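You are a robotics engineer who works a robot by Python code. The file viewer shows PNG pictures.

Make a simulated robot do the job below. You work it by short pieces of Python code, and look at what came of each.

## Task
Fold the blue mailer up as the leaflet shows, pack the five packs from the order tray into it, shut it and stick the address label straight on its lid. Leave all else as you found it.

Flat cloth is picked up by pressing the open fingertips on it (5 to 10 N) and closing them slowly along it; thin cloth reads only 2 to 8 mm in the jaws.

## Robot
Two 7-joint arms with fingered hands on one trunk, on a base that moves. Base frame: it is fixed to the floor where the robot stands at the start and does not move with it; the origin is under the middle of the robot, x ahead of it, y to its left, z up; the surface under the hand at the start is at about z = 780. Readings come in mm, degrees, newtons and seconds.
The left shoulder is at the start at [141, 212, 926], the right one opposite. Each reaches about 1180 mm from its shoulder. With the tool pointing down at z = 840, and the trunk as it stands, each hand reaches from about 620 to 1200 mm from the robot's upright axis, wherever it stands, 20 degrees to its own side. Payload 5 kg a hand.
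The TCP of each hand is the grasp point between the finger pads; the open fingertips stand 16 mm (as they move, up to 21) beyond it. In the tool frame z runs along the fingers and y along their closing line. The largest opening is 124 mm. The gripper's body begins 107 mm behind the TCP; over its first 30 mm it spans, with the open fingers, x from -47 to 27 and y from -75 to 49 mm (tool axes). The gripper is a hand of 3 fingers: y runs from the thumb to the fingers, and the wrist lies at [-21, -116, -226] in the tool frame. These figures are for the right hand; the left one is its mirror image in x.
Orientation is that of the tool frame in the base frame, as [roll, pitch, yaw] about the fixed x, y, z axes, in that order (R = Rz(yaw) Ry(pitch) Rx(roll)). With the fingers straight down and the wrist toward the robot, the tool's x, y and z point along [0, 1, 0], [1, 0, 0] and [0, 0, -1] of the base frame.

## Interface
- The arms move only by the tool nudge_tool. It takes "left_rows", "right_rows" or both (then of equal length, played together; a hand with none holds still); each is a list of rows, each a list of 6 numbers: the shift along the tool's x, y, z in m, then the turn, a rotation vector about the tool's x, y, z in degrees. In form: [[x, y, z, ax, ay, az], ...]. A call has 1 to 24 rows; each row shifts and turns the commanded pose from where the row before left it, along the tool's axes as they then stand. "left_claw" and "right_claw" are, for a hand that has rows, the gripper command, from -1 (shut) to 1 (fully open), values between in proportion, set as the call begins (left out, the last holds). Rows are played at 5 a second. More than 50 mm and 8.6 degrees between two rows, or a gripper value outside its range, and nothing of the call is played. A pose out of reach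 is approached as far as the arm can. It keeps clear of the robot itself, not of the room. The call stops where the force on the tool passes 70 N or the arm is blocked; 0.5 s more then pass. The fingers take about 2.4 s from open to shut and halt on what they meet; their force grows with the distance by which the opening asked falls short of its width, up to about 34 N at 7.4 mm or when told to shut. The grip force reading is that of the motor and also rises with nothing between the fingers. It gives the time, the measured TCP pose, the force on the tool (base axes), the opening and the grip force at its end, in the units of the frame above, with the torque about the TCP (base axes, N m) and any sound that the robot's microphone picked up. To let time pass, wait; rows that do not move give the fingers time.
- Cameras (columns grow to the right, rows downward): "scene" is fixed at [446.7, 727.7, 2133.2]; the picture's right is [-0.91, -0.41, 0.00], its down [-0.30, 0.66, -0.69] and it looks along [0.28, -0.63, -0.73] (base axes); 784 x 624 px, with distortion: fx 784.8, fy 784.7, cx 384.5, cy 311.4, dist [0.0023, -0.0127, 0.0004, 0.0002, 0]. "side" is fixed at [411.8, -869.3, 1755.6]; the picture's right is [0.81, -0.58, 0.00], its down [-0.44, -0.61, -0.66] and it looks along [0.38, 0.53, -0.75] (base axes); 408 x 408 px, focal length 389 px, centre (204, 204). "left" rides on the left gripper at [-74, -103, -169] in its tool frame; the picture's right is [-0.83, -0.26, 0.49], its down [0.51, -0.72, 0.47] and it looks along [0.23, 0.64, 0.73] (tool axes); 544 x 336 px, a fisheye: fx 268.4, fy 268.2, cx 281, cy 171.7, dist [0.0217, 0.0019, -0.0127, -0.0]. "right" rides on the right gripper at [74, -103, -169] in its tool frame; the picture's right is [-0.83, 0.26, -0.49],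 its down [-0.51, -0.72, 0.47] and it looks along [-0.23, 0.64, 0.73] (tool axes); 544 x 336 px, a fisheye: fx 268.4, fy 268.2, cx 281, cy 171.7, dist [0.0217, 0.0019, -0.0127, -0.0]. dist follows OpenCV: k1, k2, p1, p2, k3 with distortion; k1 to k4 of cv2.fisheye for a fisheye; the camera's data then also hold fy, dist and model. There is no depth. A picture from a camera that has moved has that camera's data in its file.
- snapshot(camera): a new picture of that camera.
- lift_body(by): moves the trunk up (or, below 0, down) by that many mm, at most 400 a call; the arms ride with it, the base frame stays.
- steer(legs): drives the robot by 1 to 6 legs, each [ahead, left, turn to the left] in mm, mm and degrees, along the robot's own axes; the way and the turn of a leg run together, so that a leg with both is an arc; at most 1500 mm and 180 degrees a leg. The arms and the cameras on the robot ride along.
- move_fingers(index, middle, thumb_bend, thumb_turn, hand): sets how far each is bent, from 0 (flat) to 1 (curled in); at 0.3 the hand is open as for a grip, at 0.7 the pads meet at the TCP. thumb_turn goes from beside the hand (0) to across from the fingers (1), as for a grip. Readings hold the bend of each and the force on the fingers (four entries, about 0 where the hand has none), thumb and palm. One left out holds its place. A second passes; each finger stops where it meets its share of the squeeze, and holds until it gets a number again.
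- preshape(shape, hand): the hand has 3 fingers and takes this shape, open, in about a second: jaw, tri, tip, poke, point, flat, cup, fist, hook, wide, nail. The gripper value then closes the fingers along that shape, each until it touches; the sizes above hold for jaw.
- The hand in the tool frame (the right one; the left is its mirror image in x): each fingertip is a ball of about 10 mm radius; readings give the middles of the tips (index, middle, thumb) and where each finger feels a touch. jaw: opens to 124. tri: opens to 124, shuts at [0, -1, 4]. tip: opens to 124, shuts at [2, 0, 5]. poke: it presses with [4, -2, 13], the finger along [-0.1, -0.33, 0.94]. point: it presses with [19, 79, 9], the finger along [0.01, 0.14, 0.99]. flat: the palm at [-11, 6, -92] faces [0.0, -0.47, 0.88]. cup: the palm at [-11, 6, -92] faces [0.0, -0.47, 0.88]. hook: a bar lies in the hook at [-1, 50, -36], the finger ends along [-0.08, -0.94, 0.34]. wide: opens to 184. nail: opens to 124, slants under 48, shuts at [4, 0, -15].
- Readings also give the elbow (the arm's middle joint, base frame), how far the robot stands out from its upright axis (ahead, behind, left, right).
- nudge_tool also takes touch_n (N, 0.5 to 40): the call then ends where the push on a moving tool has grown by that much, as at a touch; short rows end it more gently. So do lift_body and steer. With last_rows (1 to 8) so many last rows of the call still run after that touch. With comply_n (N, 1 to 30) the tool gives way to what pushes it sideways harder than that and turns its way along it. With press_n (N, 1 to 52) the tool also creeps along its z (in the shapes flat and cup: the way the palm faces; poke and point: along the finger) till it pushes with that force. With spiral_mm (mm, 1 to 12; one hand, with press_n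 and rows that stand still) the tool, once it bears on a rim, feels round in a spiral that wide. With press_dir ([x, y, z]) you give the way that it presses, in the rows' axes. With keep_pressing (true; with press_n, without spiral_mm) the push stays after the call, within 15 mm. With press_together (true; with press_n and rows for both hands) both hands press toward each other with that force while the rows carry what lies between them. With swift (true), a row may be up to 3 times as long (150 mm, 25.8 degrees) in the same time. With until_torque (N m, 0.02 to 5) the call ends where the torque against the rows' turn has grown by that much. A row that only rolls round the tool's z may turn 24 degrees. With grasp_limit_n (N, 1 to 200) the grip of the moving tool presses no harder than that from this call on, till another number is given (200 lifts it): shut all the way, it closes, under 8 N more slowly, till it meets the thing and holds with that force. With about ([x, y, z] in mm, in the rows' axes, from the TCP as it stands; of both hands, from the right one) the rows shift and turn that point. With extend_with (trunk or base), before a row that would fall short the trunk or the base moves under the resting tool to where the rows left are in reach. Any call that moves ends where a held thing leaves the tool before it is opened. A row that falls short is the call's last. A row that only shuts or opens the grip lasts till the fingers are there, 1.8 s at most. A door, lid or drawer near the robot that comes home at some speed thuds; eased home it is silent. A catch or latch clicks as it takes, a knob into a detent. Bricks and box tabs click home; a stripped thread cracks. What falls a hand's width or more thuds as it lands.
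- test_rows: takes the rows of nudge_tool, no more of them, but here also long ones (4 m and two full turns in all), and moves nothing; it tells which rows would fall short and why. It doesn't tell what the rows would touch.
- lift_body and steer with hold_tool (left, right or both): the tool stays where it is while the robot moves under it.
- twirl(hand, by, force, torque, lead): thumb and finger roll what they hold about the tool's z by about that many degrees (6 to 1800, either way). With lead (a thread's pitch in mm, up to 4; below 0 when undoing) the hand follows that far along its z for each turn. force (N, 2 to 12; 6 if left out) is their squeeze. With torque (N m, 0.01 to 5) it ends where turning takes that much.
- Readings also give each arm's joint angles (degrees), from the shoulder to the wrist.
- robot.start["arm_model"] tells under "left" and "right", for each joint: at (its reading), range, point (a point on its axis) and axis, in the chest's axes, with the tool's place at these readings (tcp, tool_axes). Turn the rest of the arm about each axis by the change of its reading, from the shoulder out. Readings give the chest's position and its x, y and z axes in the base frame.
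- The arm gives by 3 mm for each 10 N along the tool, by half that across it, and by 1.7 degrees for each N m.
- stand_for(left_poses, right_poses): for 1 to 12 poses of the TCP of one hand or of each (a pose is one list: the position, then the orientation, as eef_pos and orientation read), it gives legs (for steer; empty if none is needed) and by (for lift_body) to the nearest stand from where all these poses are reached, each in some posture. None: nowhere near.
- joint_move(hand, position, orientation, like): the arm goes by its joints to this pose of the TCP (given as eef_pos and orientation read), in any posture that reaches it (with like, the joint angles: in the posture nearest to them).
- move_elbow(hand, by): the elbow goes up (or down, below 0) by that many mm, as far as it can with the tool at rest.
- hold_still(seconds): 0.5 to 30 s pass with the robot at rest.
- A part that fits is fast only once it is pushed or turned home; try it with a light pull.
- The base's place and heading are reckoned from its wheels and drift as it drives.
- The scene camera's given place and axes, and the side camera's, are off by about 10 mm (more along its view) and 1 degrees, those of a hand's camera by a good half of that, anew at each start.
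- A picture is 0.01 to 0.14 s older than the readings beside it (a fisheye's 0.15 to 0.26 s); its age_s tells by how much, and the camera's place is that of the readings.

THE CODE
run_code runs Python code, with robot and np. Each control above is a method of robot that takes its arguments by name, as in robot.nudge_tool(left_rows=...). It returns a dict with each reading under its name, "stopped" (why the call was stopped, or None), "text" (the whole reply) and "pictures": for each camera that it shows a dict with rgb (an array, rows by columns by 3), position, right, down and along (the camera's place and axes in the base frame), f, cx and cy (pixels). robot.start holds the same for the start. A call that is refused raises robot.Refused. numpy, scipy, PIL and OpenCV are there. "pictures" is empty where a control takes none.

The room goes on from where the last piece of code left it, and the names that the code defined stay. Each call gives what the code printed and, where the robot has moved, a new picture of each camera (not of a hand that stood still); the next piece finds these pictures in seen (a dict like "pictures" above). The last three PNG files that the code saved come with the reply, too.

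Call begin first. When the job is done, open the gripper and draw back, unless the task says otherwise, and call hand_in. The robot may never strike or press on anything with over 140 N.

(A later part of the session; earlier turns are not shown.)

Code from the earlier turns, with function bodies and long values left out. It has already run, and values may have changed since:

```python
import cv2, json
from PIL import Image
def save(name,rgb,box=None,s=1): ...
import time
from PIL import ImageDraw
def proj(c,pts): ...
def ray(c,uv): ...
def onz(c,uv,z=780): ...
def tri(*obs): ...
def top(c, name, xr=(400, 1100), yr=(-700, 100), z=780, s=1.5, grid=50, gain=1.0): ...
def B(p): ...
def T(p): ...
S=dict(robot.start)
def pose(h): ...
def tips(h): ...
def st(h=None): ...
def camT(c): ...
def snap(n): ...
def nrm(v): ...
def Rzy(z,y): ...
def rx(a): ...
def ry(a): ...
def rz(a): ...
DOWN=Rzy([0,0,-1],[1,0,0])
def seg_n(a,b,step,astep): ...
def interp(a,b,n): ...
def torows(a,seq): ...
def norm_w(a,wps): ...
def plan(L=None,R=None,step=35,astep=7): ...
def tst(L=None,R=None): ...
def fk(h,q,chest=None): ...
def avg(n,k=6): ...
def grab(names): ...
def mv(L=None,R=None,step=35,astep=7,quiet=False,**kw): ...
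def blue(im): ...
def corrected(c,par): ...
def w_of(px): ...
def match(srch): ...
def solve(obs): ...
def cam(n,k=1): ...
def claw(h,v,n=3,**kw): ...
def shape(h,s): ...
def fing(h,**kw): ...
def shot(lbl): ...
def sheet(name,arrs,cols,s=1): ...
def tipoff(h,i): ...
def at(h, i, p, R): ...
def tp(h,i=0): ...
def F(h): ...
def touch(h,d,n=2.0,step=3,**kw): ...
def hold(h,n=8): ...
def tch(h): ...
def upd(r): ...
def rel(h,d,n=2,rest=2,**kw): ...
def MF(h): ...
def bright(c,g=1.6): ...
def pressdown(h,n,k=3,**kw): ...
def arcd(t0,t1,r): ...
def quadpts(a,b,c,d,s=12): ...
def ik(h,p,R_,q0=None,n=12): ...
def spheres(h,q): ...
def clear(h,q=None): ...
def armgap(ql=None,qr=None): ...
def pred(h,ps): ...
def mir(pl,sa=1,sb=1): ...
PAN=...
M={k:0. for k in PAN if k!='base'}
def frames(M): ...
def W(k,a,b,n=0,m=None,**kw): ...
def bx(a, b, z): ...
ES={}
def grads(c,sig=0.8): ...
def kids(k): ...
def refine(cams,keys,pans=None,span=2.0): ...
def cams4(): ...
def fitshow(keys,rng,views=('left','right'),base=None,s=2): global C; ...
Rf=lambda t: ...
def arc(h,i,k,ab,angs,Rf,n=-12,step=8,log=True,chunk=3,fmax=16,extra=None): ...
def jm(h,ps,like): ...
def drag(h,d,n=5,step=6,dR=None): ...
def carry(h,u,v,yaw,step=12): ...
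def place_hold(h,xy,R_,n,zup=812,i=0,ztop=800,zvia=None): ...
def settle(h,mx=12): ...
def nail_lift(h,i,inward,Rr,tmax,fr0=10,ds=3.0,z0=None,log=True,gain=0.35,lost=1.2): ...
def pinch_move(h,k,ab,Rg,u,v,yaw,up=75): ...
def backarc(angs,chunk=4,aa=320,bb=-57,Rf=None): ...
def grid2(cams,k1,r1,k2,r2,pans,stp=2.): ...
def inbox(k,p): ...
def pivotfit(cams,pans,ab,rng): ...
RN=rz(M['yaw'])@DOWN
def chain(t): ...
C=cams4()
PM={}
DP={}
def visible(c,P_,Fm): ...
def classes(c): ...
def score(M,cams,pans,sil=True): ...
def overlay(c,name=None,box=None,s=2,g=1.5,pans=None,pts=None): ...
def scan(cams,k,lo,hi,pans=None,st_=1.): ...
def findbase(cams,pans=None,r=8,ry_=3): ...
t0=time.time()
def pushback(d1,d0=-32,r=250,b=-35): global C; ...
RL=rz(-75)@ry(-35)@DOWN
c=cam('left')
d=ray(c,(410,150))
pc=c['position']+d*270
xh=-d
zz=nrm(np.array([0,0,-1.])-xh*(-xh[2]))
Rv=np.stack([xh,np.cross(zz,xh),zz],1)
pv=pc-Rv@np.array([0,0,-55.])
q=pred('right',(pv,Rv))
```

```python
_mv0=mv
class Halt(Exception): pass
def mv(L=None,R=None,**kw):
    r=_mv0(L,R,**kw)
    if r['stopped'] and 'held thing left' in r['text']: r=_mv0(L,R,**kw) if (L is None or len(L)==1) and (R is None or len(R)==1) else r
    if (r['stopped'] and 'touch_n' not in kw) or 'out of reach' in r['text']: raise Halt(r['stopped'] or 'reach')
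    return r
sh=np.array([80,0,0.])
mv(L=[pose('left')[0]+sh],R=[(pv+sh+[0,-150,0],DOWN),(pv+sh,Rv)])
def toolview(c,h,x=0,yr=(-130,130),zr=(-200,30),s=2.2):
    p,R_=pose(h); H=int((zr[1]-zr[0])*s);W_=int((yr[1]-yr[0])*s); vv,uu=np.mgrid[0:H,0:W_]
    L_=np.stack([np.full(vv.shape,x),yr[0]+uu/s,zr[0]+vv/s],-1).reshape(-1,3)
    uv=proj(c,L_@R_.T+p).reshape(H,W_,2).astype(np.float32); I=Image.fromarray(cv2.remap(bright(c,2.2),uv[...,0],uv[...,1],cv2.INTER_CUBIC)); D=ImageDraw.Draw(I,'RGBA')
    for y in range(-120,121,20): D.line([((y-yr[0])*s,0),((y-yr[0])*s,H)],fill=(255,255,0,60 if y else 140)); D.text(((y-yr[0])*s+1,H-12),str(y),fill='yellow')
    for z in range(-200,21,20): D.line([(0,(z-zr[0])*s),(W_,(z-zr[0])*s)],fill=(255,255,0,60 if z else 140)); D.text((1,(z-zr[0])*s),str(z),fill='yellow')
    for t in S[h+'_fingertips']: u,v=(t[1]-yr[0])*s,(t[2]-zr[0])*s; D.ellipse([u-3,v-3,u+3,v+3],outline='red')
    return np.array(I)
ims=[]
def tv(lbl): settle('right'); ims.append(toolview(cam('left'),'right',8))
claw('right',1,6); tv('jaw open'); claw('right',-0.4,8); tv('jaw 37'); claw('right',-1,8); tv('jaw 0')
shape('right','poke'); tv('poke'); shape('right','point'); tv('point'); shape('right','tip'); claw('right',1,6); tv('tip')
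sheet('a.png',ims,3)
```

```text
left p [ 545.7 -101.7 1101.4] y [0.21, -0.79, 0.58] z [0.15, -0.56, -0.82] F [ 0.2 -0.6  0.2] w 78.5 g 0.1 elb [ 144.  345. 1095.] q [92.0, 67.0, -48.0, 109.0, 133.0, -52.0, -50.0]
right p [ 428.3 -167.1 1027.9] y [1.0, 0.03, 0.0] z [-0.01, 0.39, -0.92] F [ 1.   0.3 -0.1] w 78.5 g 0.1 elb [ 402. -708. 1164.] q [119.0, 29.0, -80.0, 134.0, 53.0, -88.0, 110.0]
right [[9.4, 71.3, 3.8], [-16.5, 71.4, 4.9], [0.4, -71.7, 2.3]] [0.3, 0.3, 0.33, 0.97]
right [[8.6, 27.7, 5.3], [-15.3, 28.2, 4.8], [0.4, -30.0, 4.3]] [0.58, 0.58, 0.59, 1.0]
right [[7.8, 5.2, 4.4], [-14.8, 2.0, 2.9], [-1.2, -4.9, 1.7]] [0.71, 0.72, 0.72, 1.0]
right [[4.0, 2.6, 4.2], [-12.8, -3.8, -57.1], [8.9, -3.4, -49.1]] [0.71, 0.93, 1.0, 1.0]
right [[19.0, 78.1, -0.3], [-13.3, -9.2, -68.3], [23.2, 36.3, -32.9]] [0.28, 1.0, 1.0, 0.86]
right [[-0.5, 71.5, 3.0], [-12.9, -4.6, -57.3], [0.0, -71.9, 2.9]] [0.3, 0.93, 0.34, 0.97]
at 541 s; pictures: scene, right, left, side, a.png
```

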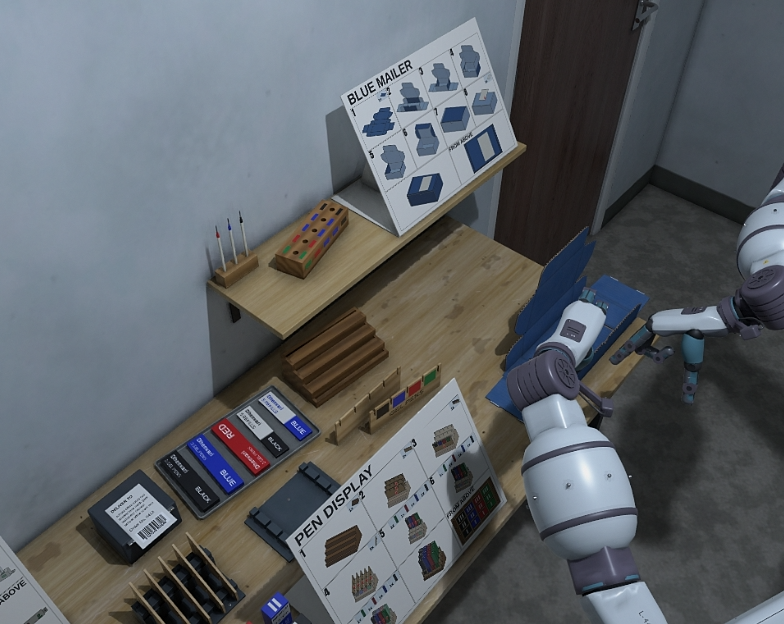

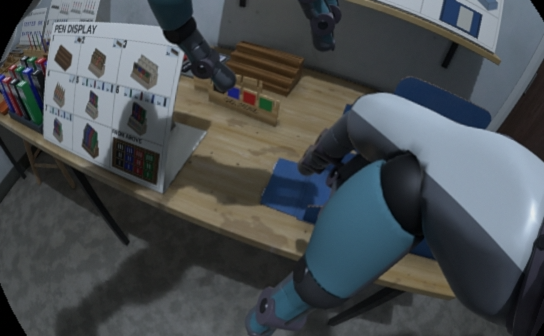

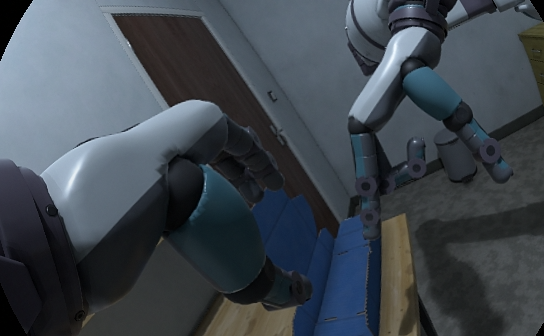

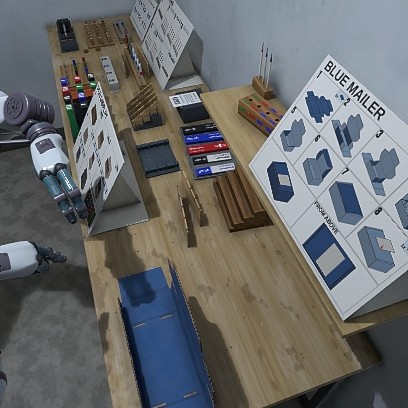

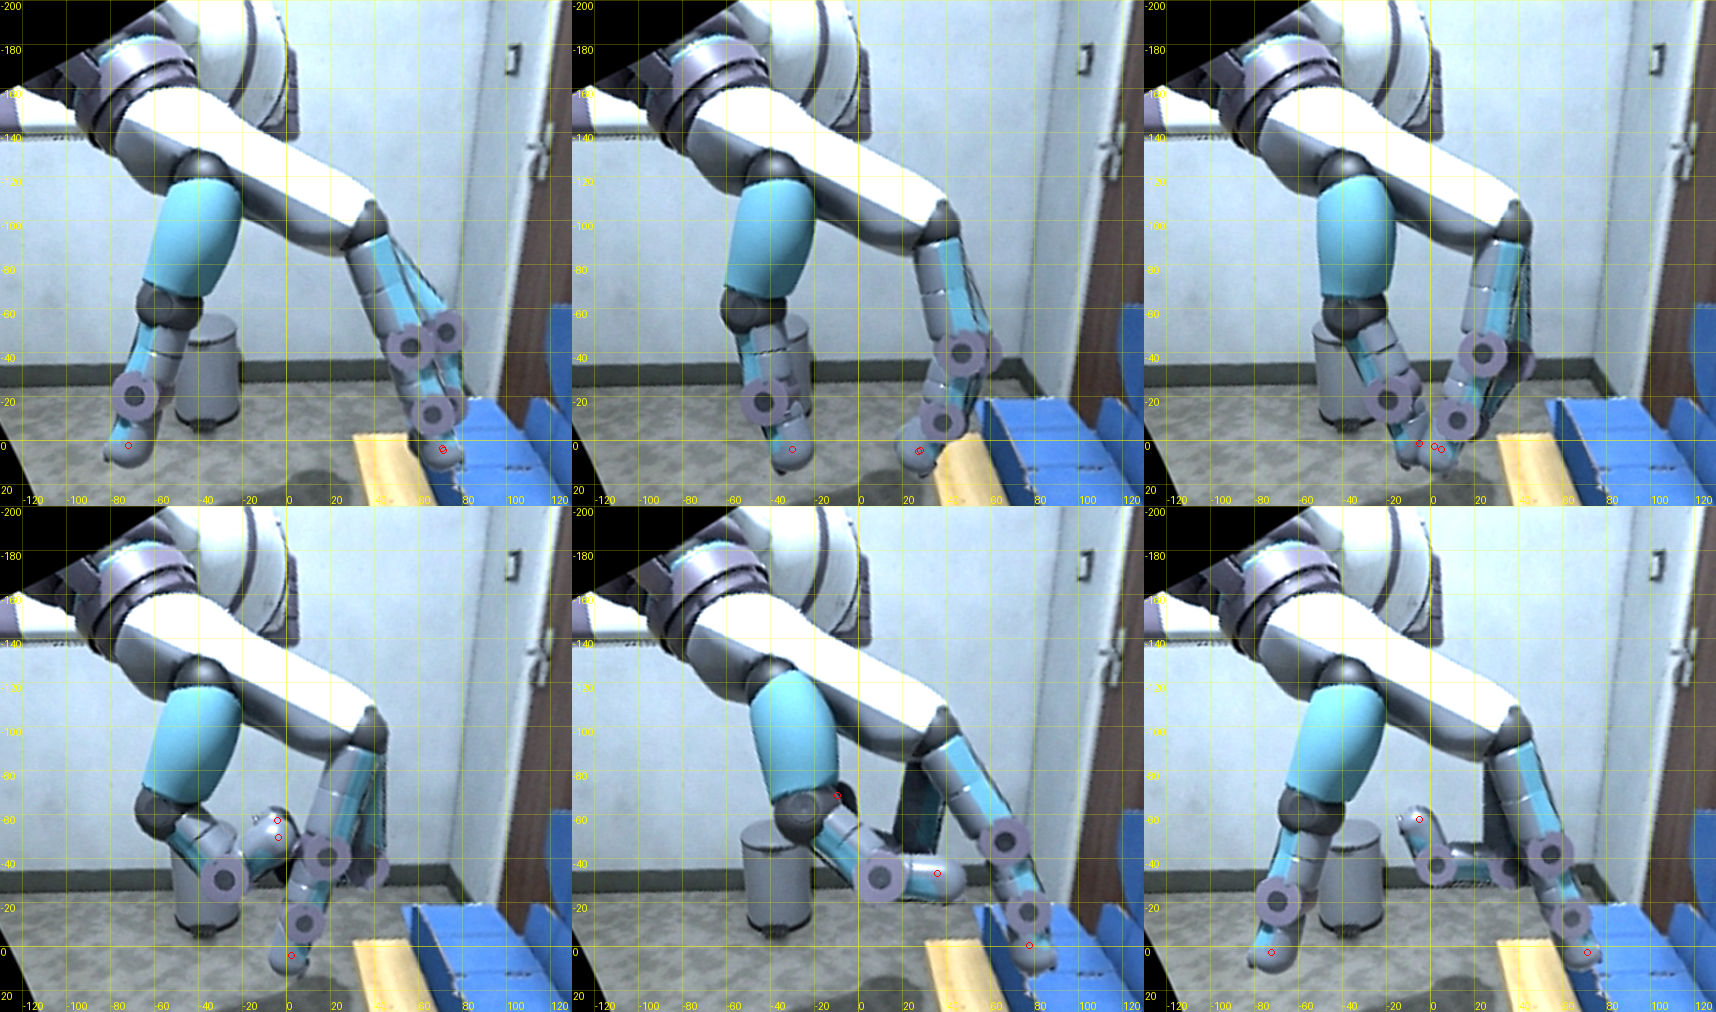

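```python
# right-hand joints (x,y,z): index PIP,DIP,tip ; middle PIP,DIP,tip ; thumb MCP,IP,tip
HS={'jaw124':[(9,56,-43),(9,66,-12),(9,71,4),(-14,72,-50),(-15,74,-15),(-16,71,5),(6,-53,-60),(2,-69,-20),(0,-72,2)],
'jaw37':[(9,47,-40),(9,38,-9),(8.5,28,5),(-14,56,-40),(-15,42,-9),(-15,28,5),(6,-47,-60),(2,-43,-18),(0,-30,4)],
'jaw0':[(9,24,-40),(8,13,-9),(8,7,4),(-14,38,-36),(-15,16,-10),(-15,6,3),(6,-34,-58),(2,-19,-19),(0,-8,2)],
'poke':[(7,18,-41),(5,8,-11),(4,2.6,4),(-13,37,-35),(-13,3,-37),(-13,-4,-57),(8,-53,-62),(8,-28,-30),(9,-3,-49)],
'point':[(15,67,-48),(18,78,-16),(19,78,0),(-13,25,-37),(-13,-5,-45),(-13,-9,-68),(18,-24,-60),(22,9,-32),(23,36,-33)],
'tip124':[(4,55,-42),(1,64,-13),(0,71,3),(-13,38,-36),(-13,3,-37),(-13,-4,-57),(6,-53,-60),(2,-69,-20),(0,-72,2)]}
def jawj(w):
    a=np.array([HS['jaw0'],HS['jaw37'],HS['jaw124']],float); t=[0,37,124]
    return np.array([[np.interp(w,t,a[:,i,j]) for j in range(3)] for i in range(9)])
def handsph(h,shp):
    J=jawj(shp) if not isinstance(shp,str) else np.array(HS[shp],float); out=[]
    def seg(n,a,b,r0,r1,k=4):
        for t in np.linspace(0,1,k): out.append((n,np.array(a,float)*(1-t)+np.array(b,float)*t,r0+(r1-r0)*t))
    for nm,o,m in(('i',0,(10,38,-97)),('m',3,(-13,40,-95))):
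        seg(nm+'1',m,J[o],12,11,5);seg(nm+'2',J[o],J[o+1],11,10.5);seg(nm+'3',J[o+1],J[o+2],10.5,10,3)
    seg('t0',(8,-38,-120),J[6],20,16,5);seg('t1',J[6],J[7],14,11.5);seg('t2',J[7],J[8],11.5,11,3)
    for x in(-20,8): seg('palm',(x,30,-102),(x-3,-60,-140),15,25,7)
    seg('wrist',(-21,-75,-165),(-21,-116,-226),38,55,4); seg('cam',(20,-85,-165),(74,-103,-169),10,20,4)
    P_=np.array([o[1] for o in out])*([-1,1,1] if h=='left' else [1,1,1]); return [o[0] for o in out],P_,np.array([o[2] for o in out])
from scipy.ndimage import distance_transform_edt
PD={k:distance_transform_edt(~m) for k,m in PM.items()}
def gaps(h,shp,ps,m=None,skip=(),thr=8):
    nm,P_,r=handsph(h,shp); P_=P_@ps[1].T+ps[0]; Fm=frames(m or M); res={}
    for k,(Rm,t) in Fm.items():
        q=(P_-t)@Rm; x=np.clip(np.round(q[:,:2]+350),0,699).astype(int); d=np.hypot(PD[k][x[:,0],x[:,1]],q[:,2])-r-1.5
        for i in np.where(d<thr)[0]:
            if (nm[i],k) not in skip: res[(nm[i],k)]=min(res.get((nm[i],k),99),round(float(d[i])))
    on=(P_[:,0]>522-r)&(P_[:,1]>-540-r); d=P_[:,2]-780-r
    for i in np.where(on&(d<thr))[0]: res[(nm[i],'table')]=min(res.get((nm[i],'table'),99),round(float(d[i])))
    return res
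def merge(gs):
    o={}
    for g in gs:
        for k,v in g.items(): o[k]=min(o.get(k,99),v)
    return o
def ats(h,shp,i,p,R_):
    J=(jawj(shp) if not isinstance(shp,str) else np.array(HS[shp],float))[3*i+2]*([-1,1,1] if h=='left' else [1,1,1]); return (np.array(p,float)-R_@J,R_)
def earpt(k,t,r=52,z=38,n=-12):
    sa=1 if k[1]=='B' else -1; sb=1 if k[2]=='L' else -1
    return W(k,sa*(69.5+z),sb*(105.5+r),n,**{k:t})
for k,other in(('eBR',{}),('eFR',{'eBR':88})):
  for shp in('poke','point'):
    for yw in(45,70,90,110):
        for tl in(15,30,45):
            R_=rz(M['yaw']+yw)@ry(-tl)@DOWN
            g=merge([gaps('right',shp,ats('right',shp,0,earpt(k,t),R_),{**M,**other,k:t},skip=[('i3',k)],thr=5) for t in range(0,136,15)])
            if min(list(g.values())+[9])>-6: print(k,shp,yw,tl,g)
```

```text
eBR poke 70 30 {('i2', 'eBR'): -3, ('i1', 'wR'): -1, ('m1', 'wR'): -1, ('m2', 'wR'): 1}
eBR poke 70 45 {('i2', 'eBR'): -4}
eBR poke 90 45 {('i2', 'eBR'): -2, ('palm', 'wR'): 2}
eBR point 45 15 {('i2', 'eBR'): -5, ('t0', 'eFR'): 1, ('t1', 'eFR'): 3}
eBR point 70 15 {('i2', 'eBR'): -1}
eBR point 70 30 {('i2', 'eBR'): -2}
eBR point 90 30 {('i2', 'eBR'): 1, ('m1', 'wR'): 4}
eBR point 110 30 {('i2', 'eBR'): 3, ('m1', 'wR'): -4, ('i1', 'wR'): -3, ('palm', 'wR'): -3}
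eFR poke 45 15 {('i2', 'eFR'): -2, ('t2', 'eFR'): -5, ('t1', 'F'): -5, ('t2', 'F'): 3, ('t1', 'eFR'): -5}
eFR poke 45 30 {('i2', 'eFR'): -1, ('t2', 'eFR'): -5, ('t1', 'F'): -5, ('t2', 'F'): -1, ('t1', 'eFR'): -5}
eFR poke 45 45 {('i2', 'eFR'): -2, ('t1', 'F'): -4, ('t2', 'F'): -3, ('i1', 'eFR'): 5, ('t1', 'eFR'): -5, ('t2', 'eFR'): -5}
eFR poke 70 15 {('i2', 'eFR'): -2}
eFR poke 70 30 {('i2', 'eFR'): 0}
eFR poke 70 45 {('i2', 'eFR'): 2}
eFR poke 90 15 {('i2', 'eFR'): -2, ('m2', 'eFR'): 4}
eFR poke 90 30 {('i2', 'eFR'): 1}
eFR poke 90 45 {('i2', 'eFR'): 1}
eFR poke 110 15 {('i2', 'eFR'): -2, ('m1', 'eFR'): 5, ('m2', 'eFR'): 2, ('wrist', 'wR'): -2}
eFR poke 110 30 {('i2', 'eFR'): 0}
eFR poke 110 45 {('i2', 'eFR'): -2, ('m2', 'eBR'): -1, ('m3', 'eBR'): -1}
eFR point 45 15 {('i2', 'eFR'): 1, ('t2', 'F'): -4, ('t2', 'eFR'): -4}
eFR point 45 30 {('i2', 'eFR'): 1, ('t2', 'F'): -5, ('t2', 'eFR'): -4}
eFR point 45 45 {('m2', 'iR'): 0, ('m3', 'iR'): 0, ('t1', 'table'): -3, ('t2', 'table'): 3, ('t1', 'oR'): 0, ('t2', 'oR'): 0, ('t1', 'sR'): 3, ('t2', 'sR'): 3, ('t1', 'iR'): 5, ('t2', 'iR'): 5, ('m2', 'oR'): 0, ('m3', 'oR'): 0, ('m2', 'sR'): 0, ('m3', 'sR'): 0, ('m2', 'table'): 3, ('m3', 'table'): 3, ('t0', 'table'): -5, ('i2', 'eFR'): 1, ('i1', 'F'): 5, ('t2', 'F'): -5, ('i1', 'eFR'): 4, ('t2', 'eFR'): -4}
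eFR point 70 15 {('i2', 'eFR'): 0}
eFR point 70 30 {('i2', 'eFR'): 2}
eFR point 90 15 {('i2', 'eFR'): -1}
eFR point 90 30 {('i2', 'eFR'): -1}
eFR point 110 15 {('i2', 'eFR'): -4, ('palm', 'wR'): 2, ('m1', 'eBR'): 4, ('m2', 'eBR'): 4}
eFR point 110 30 {('i2', 'eFR'): -5}
at 541 s; pictures: none, as the robot has not moved
```

```python
mv(L=[([560,-130,1050],rz(-70)@ry(-10)@DOWN)],R=[([440,-400,1030],DOWN),([480,-620,960],rz(50)@ry(-15)@DOWN)],quiet=True)
shape('right','point'); claw('left',-0.1,6); settle('left'); settle('right')
def jaw_hold(h,ab,yawrel,n=18,zvia=130,tilt=0.5):
    key='L' if h=='left' else 'R'; RJ=rz(M['yaw']+yawrel)@ry(tilt)@DOWN
    print(merge([gaps(h,S[h+'_width'],(bx(*ab,z),RJ)) for z in(30,60,90,130)])); pred(h,(bx(*ab,16),RJ))
    mv(**{key:[(bx(*ab,zvia),RJ),(bx(*ab,27),RJ)]},step=25,quiet=True)
    touch(h,[0,0,-18],2.5); hold(h,n); print(tch(h),S[h+'_finger forces'],clear(h))
C=cams4(); print(findbase(C),refine(C,['Bk','lid','F'],None,2))
jaw_hold('left',(-8,55),-85)
RE=rz(M['yaw']+80)@ry(-25)@DOWN
s=at('right',0,earpt('eBR',0,n=-24),RE); pred('right',s)
path=[(s[0]+[0,-70,15],RE),s]
print(merge([gaps('right','point',p_) for p_ in interp(path[0],path[1],8)]))
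```

```text
left [[-7.6, 37.2, 4.9], [16.3, 37.4, 5.4], [-0.4, -39.1, 2.1]] [0.52, 0.52, 0.52, 1.0]
right [[18.4, 73.1, 2.7], [-13.8, -9.9, -68.8], [23.3, 37.2, -31.8]] [0.28, 1.0, 1.0, 0.86]
{'u': 658.6, 'v': -359.8, 'yaw': -0.4} {'Bk': 87.1, 'lid': 3.8, 'F': 88.9}
{}
left q [99.0, 30.0, -75.0, 84.0, 93.0, -62.0, -41.0] err 0.0 {'table': (81, 'hand')}
  >> ["stopped in row 4 (left hand): the force on the tool changed by as much as was asked; the commanded pose now lies on the row's line, as far along as the tool got"]
[[643.1, -347.5, 783.6], None, [643.8, -265.0, 783.2]] [12.5, 0.2, 0.0, 0.0, 5.3, 0.0] {'table': (83, 'hand')}
right q [99.0, 43.0, -76.0, 51.0, 143.0, -69.0, -92.0] err 0.0 {}
{}
at 557 s; pictures: scene, right, left, side
```

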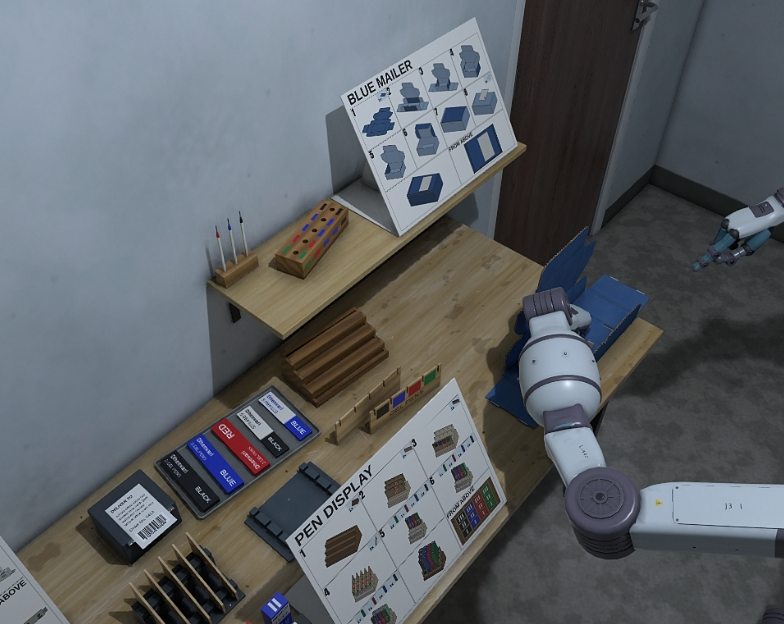

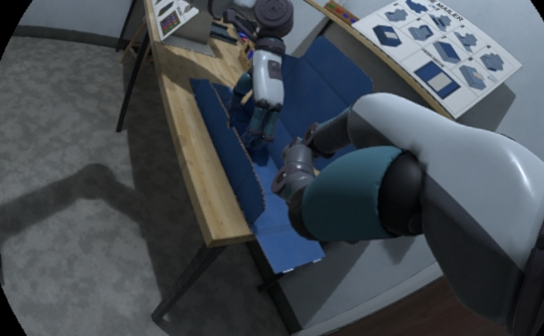

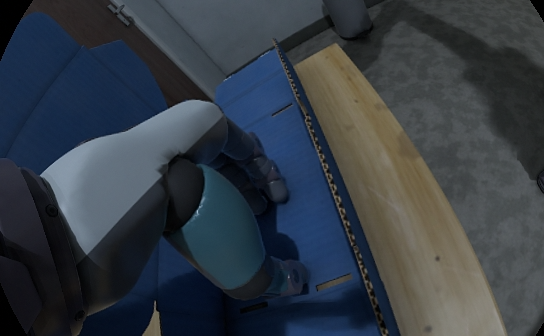

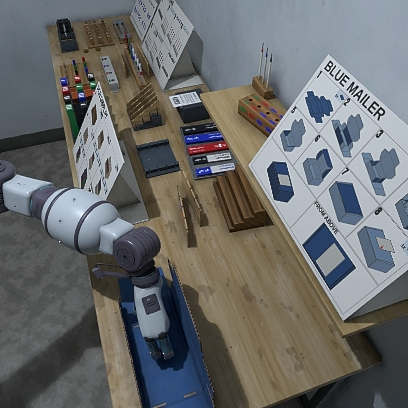

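```python
def ear_fold(h,k,RE,t0,t1,z=35,r=52,back=True):
    key='L' if h=='left' else 'R'; sb=1 if k[2]=='L' else -1; out=rz(M['yaw'])@np.array([0,sb,0.])
    s=at(h,0,earpt(k,t0,r,z,-24),RE)
    if back: mv(**{key:[(s[0]+out*75+[0,0,25],RE)]},quiet=True)
    mv(**{key:[s]},step=15,quiet=True)
    ts=np.linspace(t0,t1,max(3,int((t1-t0)/8)))
    for ch in np.array_split(ts,3):
        Wp=[at(h,0,earpt(k,t,r,z),RE) for t in ch]; mv(**{key:Wp+[Wp[-1]]*2},step=8,quiet=True); print(k,round(ch[-1]),MF(h),tch(h))
    C_=cams4(); M[k]=t1; print('pushed',scan(C_,k,t1-25,t1+10))
    Wp=[at(h,0,earpt(k,t,r,z,-14),RE) for t in np.linspace(t1,75,5)[1:]]
    mv(**{key:Wp+[(Wp[-1][0]+out*60+[0,0,10],RE)]},step=15,quiet=True)
    global C
    C=cams4(); print('rest',scan(C,k,55,110))
mv(R=[([600,-640,900],RE)],quiet=True)
ear_fold('right','eBR',RE,0,130)
print(refine(C,['u','v','yaw','Bk','lid','F','eBR'],None,2))
sheet('a.png',[overlay(C[3],None,(0,0,330,336),2.2,1.8),overlay(C[2],None,(100,0,444,336),2.2,1.8)],2)
```

```text
eBR 43 [ 6.3 -4.5  2.6] [[702.5, -501.4, 819.7], None, None]
eBR 87 [ 0.5 -1.1 -0.1] [[667.5, -467.5, 812.1], None, None]
eBR 130 [-0.7 -1.   0.1] [[688.6, -431.6, 817.6], None, None]
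pushed ('eBR', 126.0)
rest ('eBR', 90.0)
{'u': 654.0, 'v': -359.3, 'yaw': -1.8, 'Bk': 91.2, 'lid': 4.2, 'F': 90.2, 'eBR': 91.0}
at 574 s; pictures: scene, right, side, a.png
```

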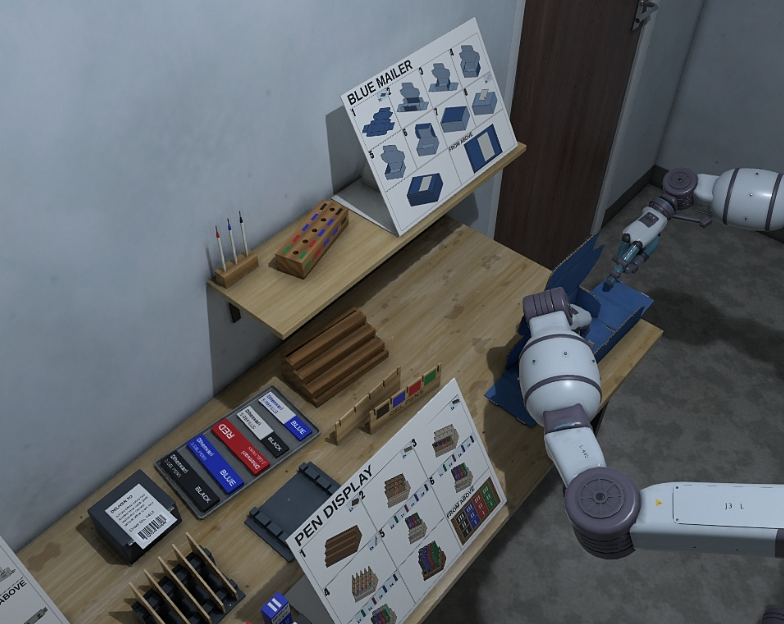

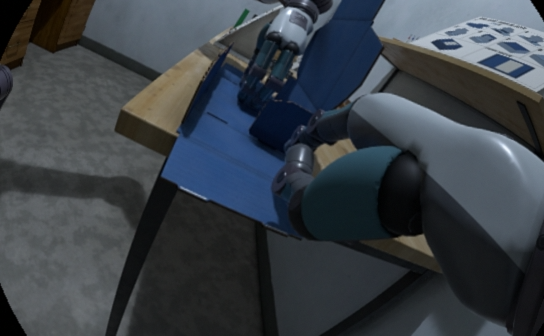

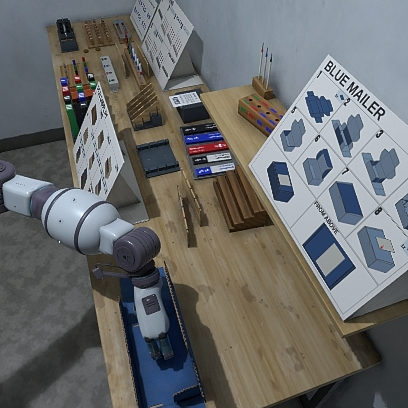

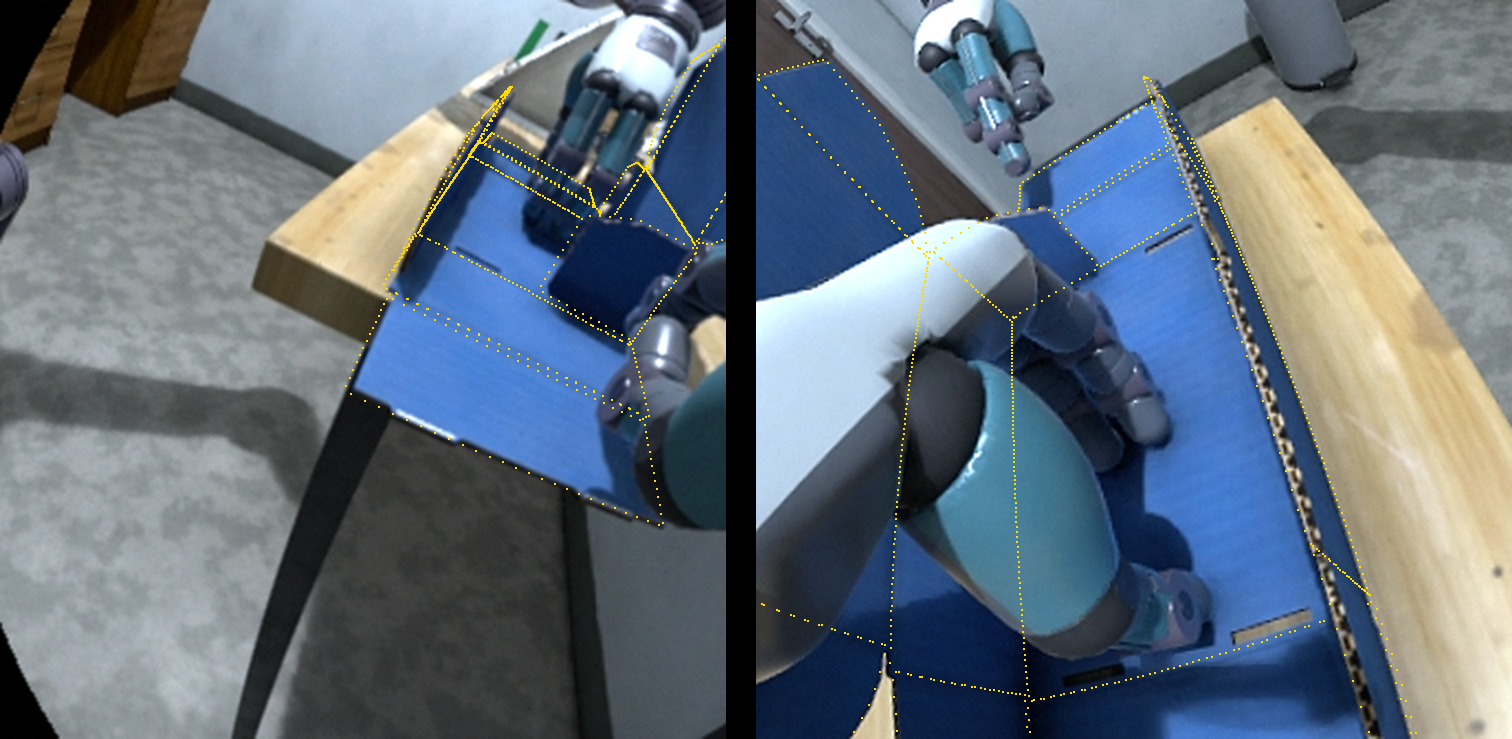

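```python
RE=rz(M['yaw']+80)@ry(-20)@DOWN
print(merge([gaps('right','point',ats('right','point',0,earpt('eFR',t,55,22),RE),{**M,'eFR':t},skip=[('i3','eFR')],thr=5) for t in range(0,131,10)]))
p=pose('right')[0]; s=at('right',0,earpt('eFR',0,55,22,-24),RE)
mv(R=[p+[0,-50,60],(s[0]+[0,-90,70],RE)],quiet=True)
ear_fold('right','eFR',RE,0,127,z=22,r=55)
print(refine(C,['u','v','yaw','Bk','lid','F','eBR','eFR'],None,2))
sheet('a.png',[overlay(C[3],None,(0,0,330,336),2.2,1.8),overlay(C[2],None,(100,0,444,336),2.2,1.8)],2)
```

```text
{('i2', 'eFR'): 0}
eFR 36 [-0.6 -0.3  0.3] [[608.5, -508.2, 798.1], None, None]
eFR 82 [-0.2 -0.7 -0.2] [[642.3, -471.8, 802.4], None, None]
eFR 127 [ 0.2 -1.  -0.1] [[626.4, -431.2, 797.5], None, None]
pushed ('eFR', 128.0)
rest ('eFR', 82.0)
{'u': 656.6, 'v': -359.5, 'yaw': -1.9, 'Bk': 93.4, 'lid': 1.8, 'F': 84.8, 'eBR': 87.8, 'eFR': 85.1}
at 589 s; pictures: scene, right, side, a.png
```

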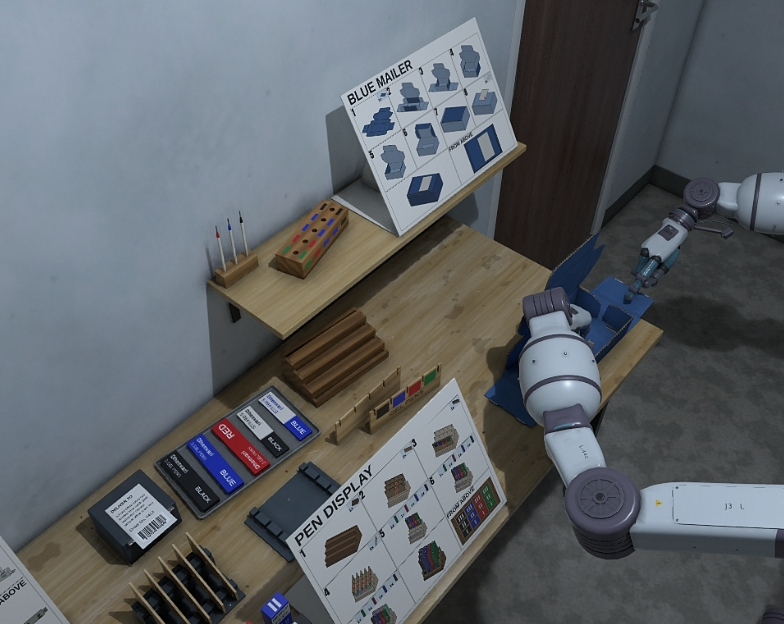

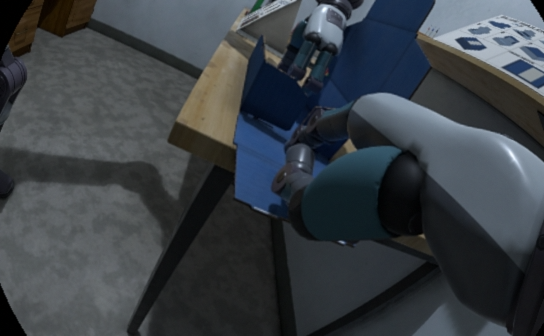

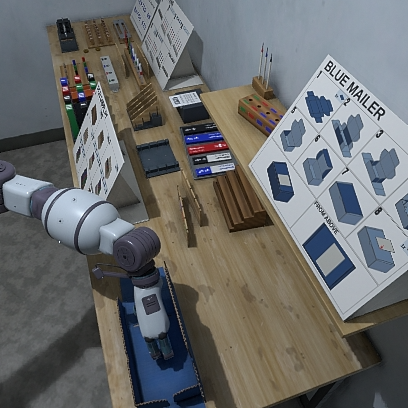

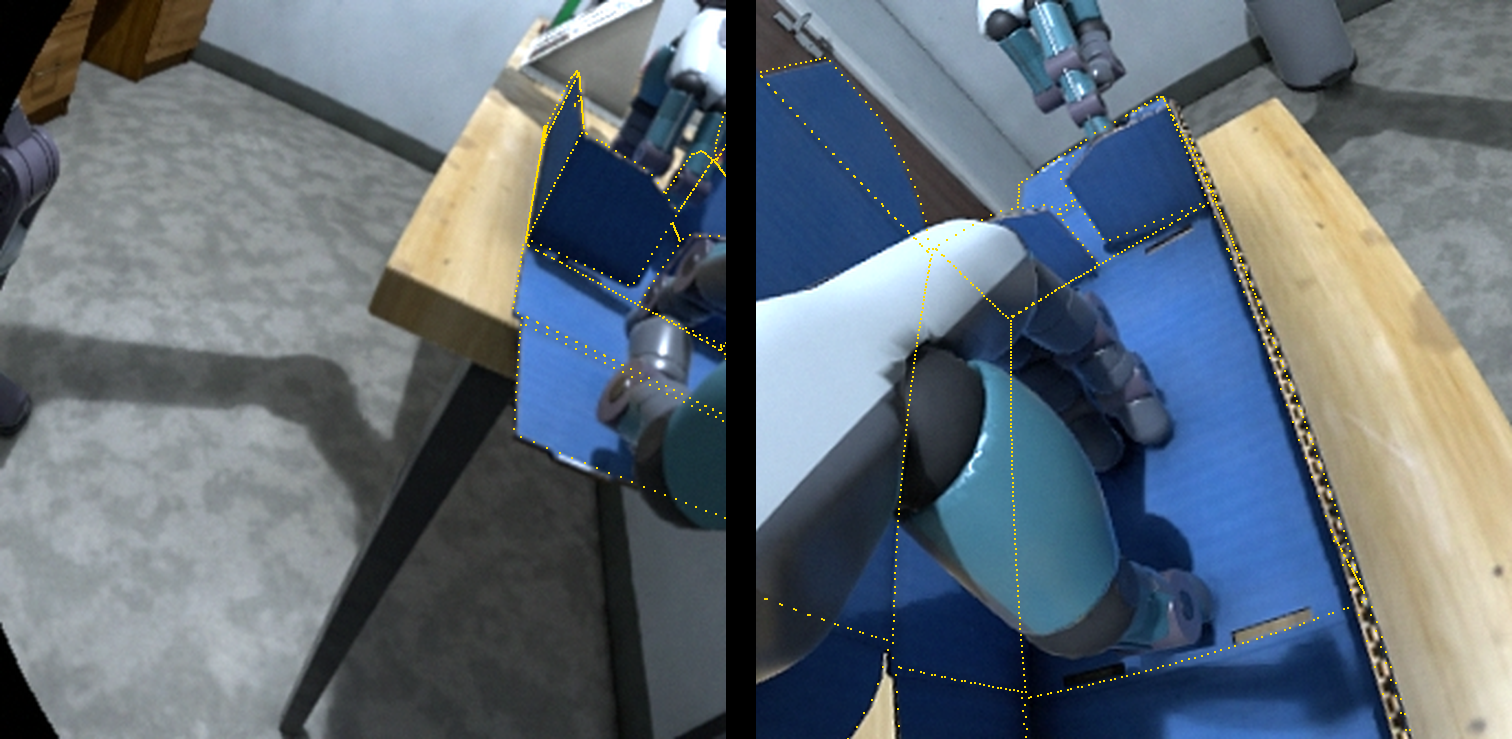

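```python
def flapm(sd,o,phi): return {'o'+sd:o,'s'+sd:phi/2,'i'+sd:phi/2}
def flappt(sd,o,phi,r=55,a=0,n=-12): return W('i'+sd,a,(186+r)*(1 if sd=='L' else -1),n,**flapm(sd,o,phi))
def Rside(sd,yw,tl): return rz(M['yaw']+(yw if sd=='R' else -yw))@ry(-tl)@DOWN
seqR=[(0,0,-24,60,55),(0,0,-14,60,55),(10,10,-12,60,55),(20,20,-12,62,52),(35,24,-12,66,45),(50,24,-12,70,38),(70,24,-12,76,28),(90,24,-12,80,20),(90,45,-12,84,15),(90,65,-12,88,12),(90,90,-12,88,10)]
q=None
for o,phi,n,yw,tl in seqR:
    ps=ats('right',124,0,flappt('R',o,phi,57,-10,n),Rside('R',yw,tl)); q,e=ik('right',*ps,q0=q)
    print(o,phi,q.round(),round(e,1),armgap(None,q),gaps('right',124,ps,{**M,**flapm('R',o,phi)},thr=4))
```

```text
0 0 [  50.   52.  -34.   72.  164.  -56. -115.] 0.9 (324, 'hand', 'hand') {('m2', 'iR'): 3, ('m3', 'iR'): 3}
0 0 [  50.   53.  -34.   73.  164.  -55. -114.] 0.0 (321, 'hand', 'hand') {('i2', 'iR'): -3, ('i3', 'iR'): -3, ('m2', 'iR'): -1, ('m3', 'iR'): -3}
10 10 [  50.   55.  -32.   77.  164.  -53. -111.] 0.0 (312, 'hand', 'hand') {('i2', 'iR'): 0, ('i3', 'iR'): 0, ('m2', 'iR'): 4, ('m3', 'iR'): 2}
20 20 [  53.   59.  -35.   82.  162.  -50. -106.] 0.0 (297, 'hand', 'hand') {('i3', 'iR'): 1}
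35 24 [ 61.  63. -41.  86. 154. -49. -95.] 0.0 (272, 'hand', 'hand') {('i3', 'iR'): 0}
50 24 [ 71.  64. -47.  88. 145. -50. -84.] 0.0 (245, 'hand', 'hand') {('i3', 'iR'): 0}
70 24 [ 83.  62. -55.  90. 132. -55. -71.] 0.0 (203, 'hand', 'hand') {('i3', 'iR'): 1}
90 24 [ 91.  58. -60.  91. 122. -59. -61.] 0.0 (156, 'hand', 'hand') {('i3', 'iR'): 0, ('m3', 'iR'): 4}
90 45 [ 95.  54. -63.  89. 117. -63. -59.] 0.0 (131, 'hand', 'hand') {('i3', 'iR'): 1, ('m3', 'iR'): 1}
90 65 [ 96.  51. -65.  87. 116. -66. -61.] 0.0 (107, 'hand', 'hand') {('i3', 'iR'): 1, ('m3', 'iR'): 0}
90 90 [ 96.  50. -66.  87. 113. -65. -60.] 0.0 (84, 'hand', 'hand') {('i3', 'iR'): 0, ('m3', 'iR'): 0}
at 589 s; pictures: none, as the robot has not moved
```

```python
p=pose('right')[0]; mv(R=[p+[0,-130,70]],quiet=True)
shape('right','jaw'); claw('right',1,6); settle('right')
def fl(sd,o,phi,n,yw,tl,r=58,a=-10,h=None,w=124): return ats(h or ('right' if sd=='R' else 'left'),w,0,flappt(sd,o,phi,r,a,n),Rside(sd,yw,tl))
s0=fl('R',0,0,-32,48,50,r=110); s1=fl('R',0,0,-28,48,50,r=60)
q=pred('right',s0); print(merge([gaps('right',124,x) for x in interp(pose('right'),(s0[0]+[0,-20,120],s0[1]),8)+interp((s0[0]+[0,-20,120],s0[1]),s0,6)+interp(s0,s1,6)]))
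mv(R=[(s0[0]+[0,-20,120],s0[1]),s0]); mv(R=[s1],step=12,quiet=True); print(tch('right'))
seq=[(4,4,-16,48,50),(10,10,-13,50,50),(20,20,-12,54,48),(35,24,-12,60,43),(50,24,-12,66,37),(65,24,-12,72,30),(80,24,-12,78,24),(90,24,-12,80,20),(90,35,-12,82,17)]
for x in seq:
    w=fl('R',*x); mv(R=[w,w,w],step=8,astep=3,quiet=True); print(x[:2],MF('right'),tch('right'),S['left_finger forces'])
    if np.linalg.norm(MF('right'))>9: break
C=cams4(); M.update(flapm('R',x[0],x[1]))
def fitflap(sd,o=(60,110),phi=(0,60),stp=3):
    b=max((score({**M,**flapm(sd,x,y)},C,kids('o'+sd)),x,y) for x in np.arange(*o,stp) for y in np.arange(*phi,stp)); M.update(flapm(sd,float(b[1]),float(b[2])))
    return refine(C,['o'+sd,'s'+sd,'i'+sd],kids('o'+sd),2)
print(fitflap('R'))
sheet('a.png',[overlay(C[3],None,(0,0,330,336),2.2,1.8),overlay(C[2],None,(100,0,444,336),2.2,1.8)],2)
```

```text
right [[8.6, 71.7, 4.7], [-15.5, 71.1, 4.8], [-0.5, -72.5, 1.9]] [0.3, 0.3, 0.34, 0.97]
right q [39.0, 56.0, -25.0, 80.0, 164.0, -42.0, -114.0] err 0.4 {}
{('i2', 'iR'): 7}
right p [ 609.6 -695.6  700.1] y [0.44, 0.46, 0.77] z [0.53, 0.56, -0.64] F [ 0.   0.9 -1.3] w 115.5 g 0.2 elb [  23. -844.  837.] q [34.0, 45.0, -5.0, 80.0, 138.0, -49.0, -98.0]
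None
(4, 4) [-0.3 -0.1 -0.6] None [6.9, 0.0, 0.0, 0.1, 11.0, 0.0]
(10, 10) [ 0.6 -0.7 -0.4] [[624.5, -608.0, 819.8], None, None] [11.4, 0.0, 0.0, 0.0, 7.6, 0.0]
(20, 20) [ 0.2 -0.8 -0.4] [[621.4, -599.3, 843.2], None, None] [7.3, 2.8, 0.0, 0.0, 8.1, 0.0]
(35, 24) [ 0.2 -0.8 -0.4] [[635.5, -563.9, 873.1], None, None] [6.6, 4.0, 0.0, 0.0, 7.7, 0.0]
(50, 24) [-0.3 -0.7 -0.4] [[642.1, -532.7, 898.0], None, None] [13.6, 0.0, 0.1, 0.1, 5.9, 0.0]
(65, 24) [ -0.6 -11.5  -1.3] [[641.0, -504.3, 906.4], None, None] [16.1, 2.4, 0.1, 0.1, 1.5, 0.0]
{'oR': 71.7, 'sR': 1.8, 'iR': 4.4}
at 611 s; pictures: scene, right, left, side, a.png
```

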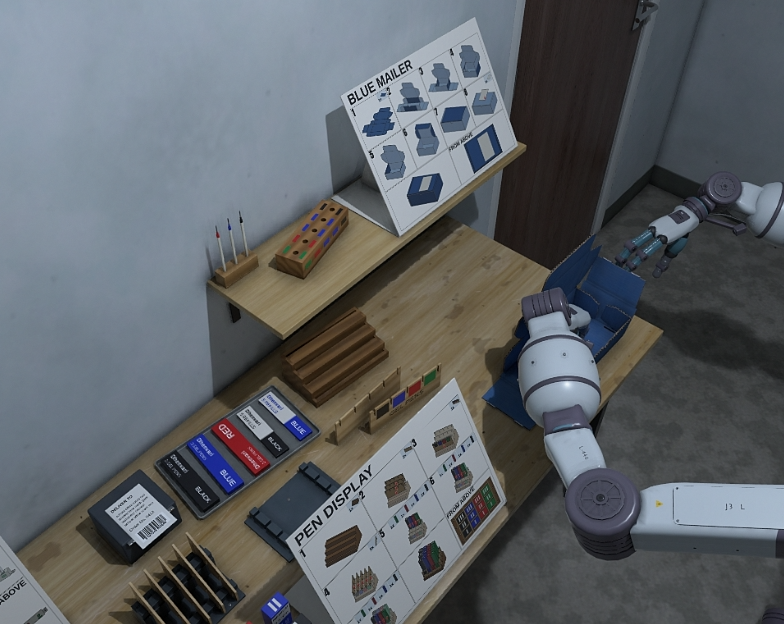

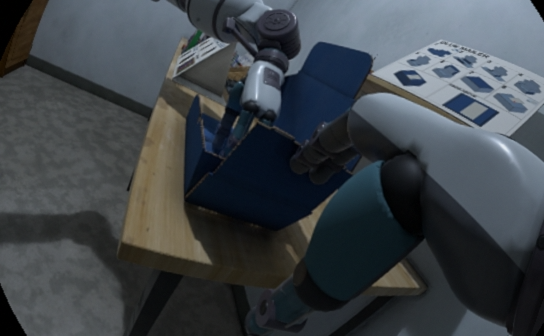

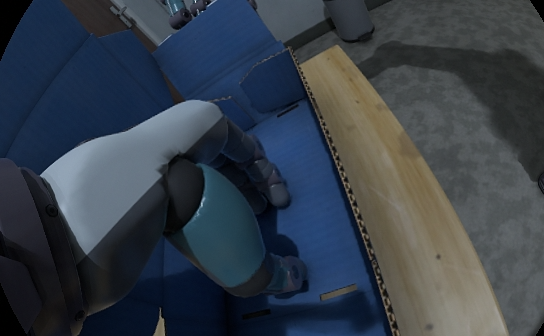

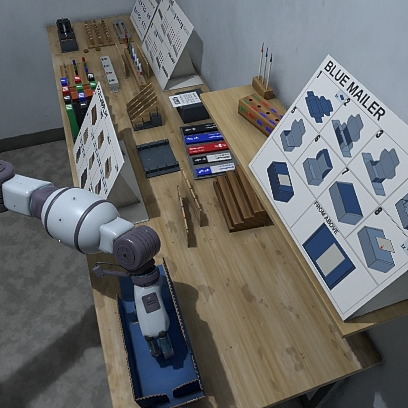

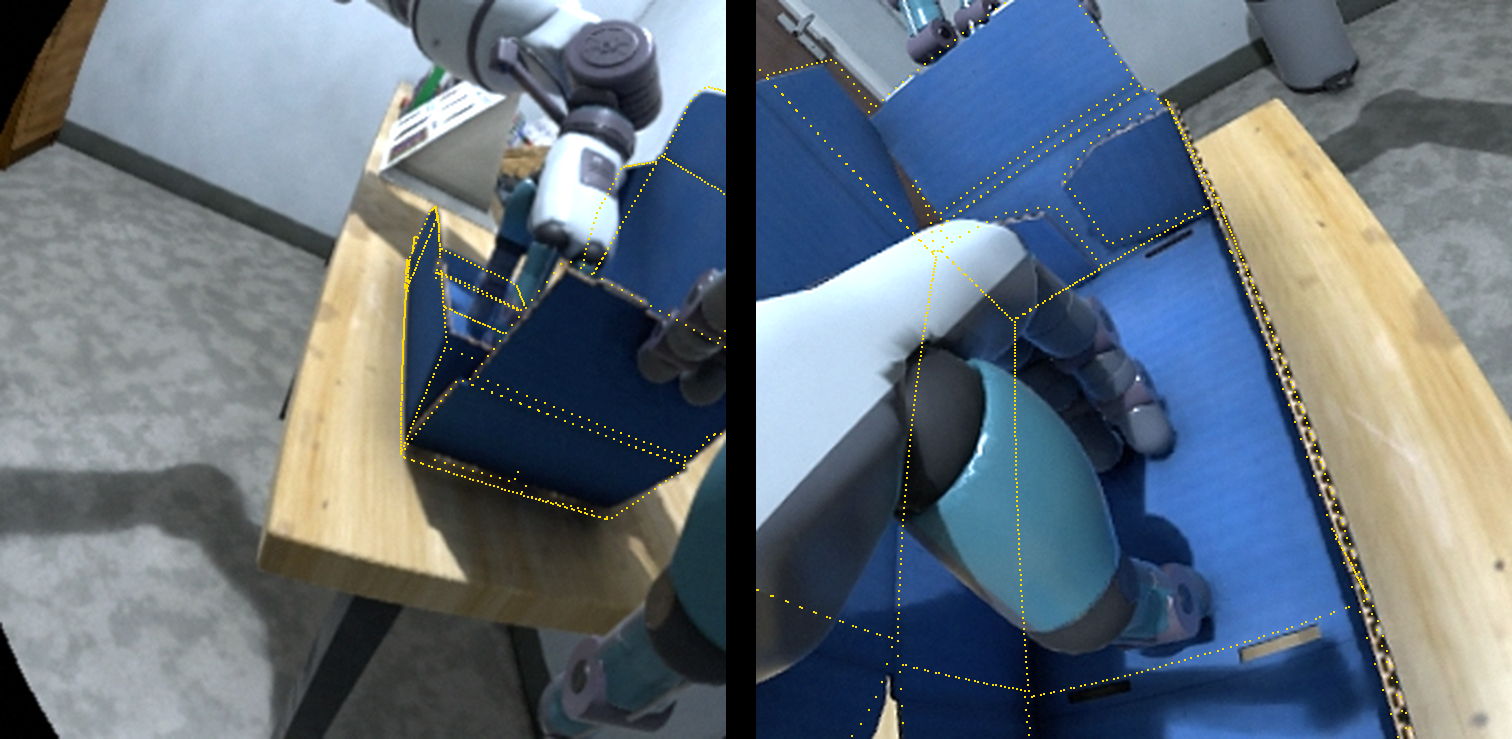

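```python
mv(R=[fl('R',50,15,-12,66,37),fl('R',38,8,-14,62,40),fl('R',30,0,-30,60,40)],step=10,astep=3,quiet=True)
C=cams4(); print(fitflap('R',(20,60),(-10,20)),refine(C,['u','v','yaw','Bk','lid','F','eBR','eFR','wR'],None,2))
Rp=rz(M['yaw']+35)@ry(-10)@DOWN
w0=at('right',0,bx(35,-120,175),Rp); w1=at('right',0,bx(110,-120,168),Rp)
via=[(pose('right')[0]+[0,-40,110],pose('right')[1]),(w0[0]+[-20,-90,25],Rp),w0]
pp=[pose('right')]+via; print(merge([gaps('right',124,x) for a,b in zip(pp,pp[1:]) for x in interp(a,b,8)])); print(armgap(None,pred('right',w1)))
```

```text
{'oR': 45.5, 'sR': -8.5, 'iR': -6.3} {'u': 655.0, 'v': -348.2, 'yaw': -2.5, 'Bk': 94.9, 'lid': -0.2, 'F': 84.7, 'eBR': 87.6, 'eFR': 88.3, 'wR': -1.6}
{('m3', 'wR'): -5, ('m2', 'wR'): -2}
right q [90.0, 53.0, -52.0, 102.0, 66.0, -59.0, 10.0] err 0.0 {}
(175, 'hand', 'hand')
at 616 s; pictures: scene, right, side
```

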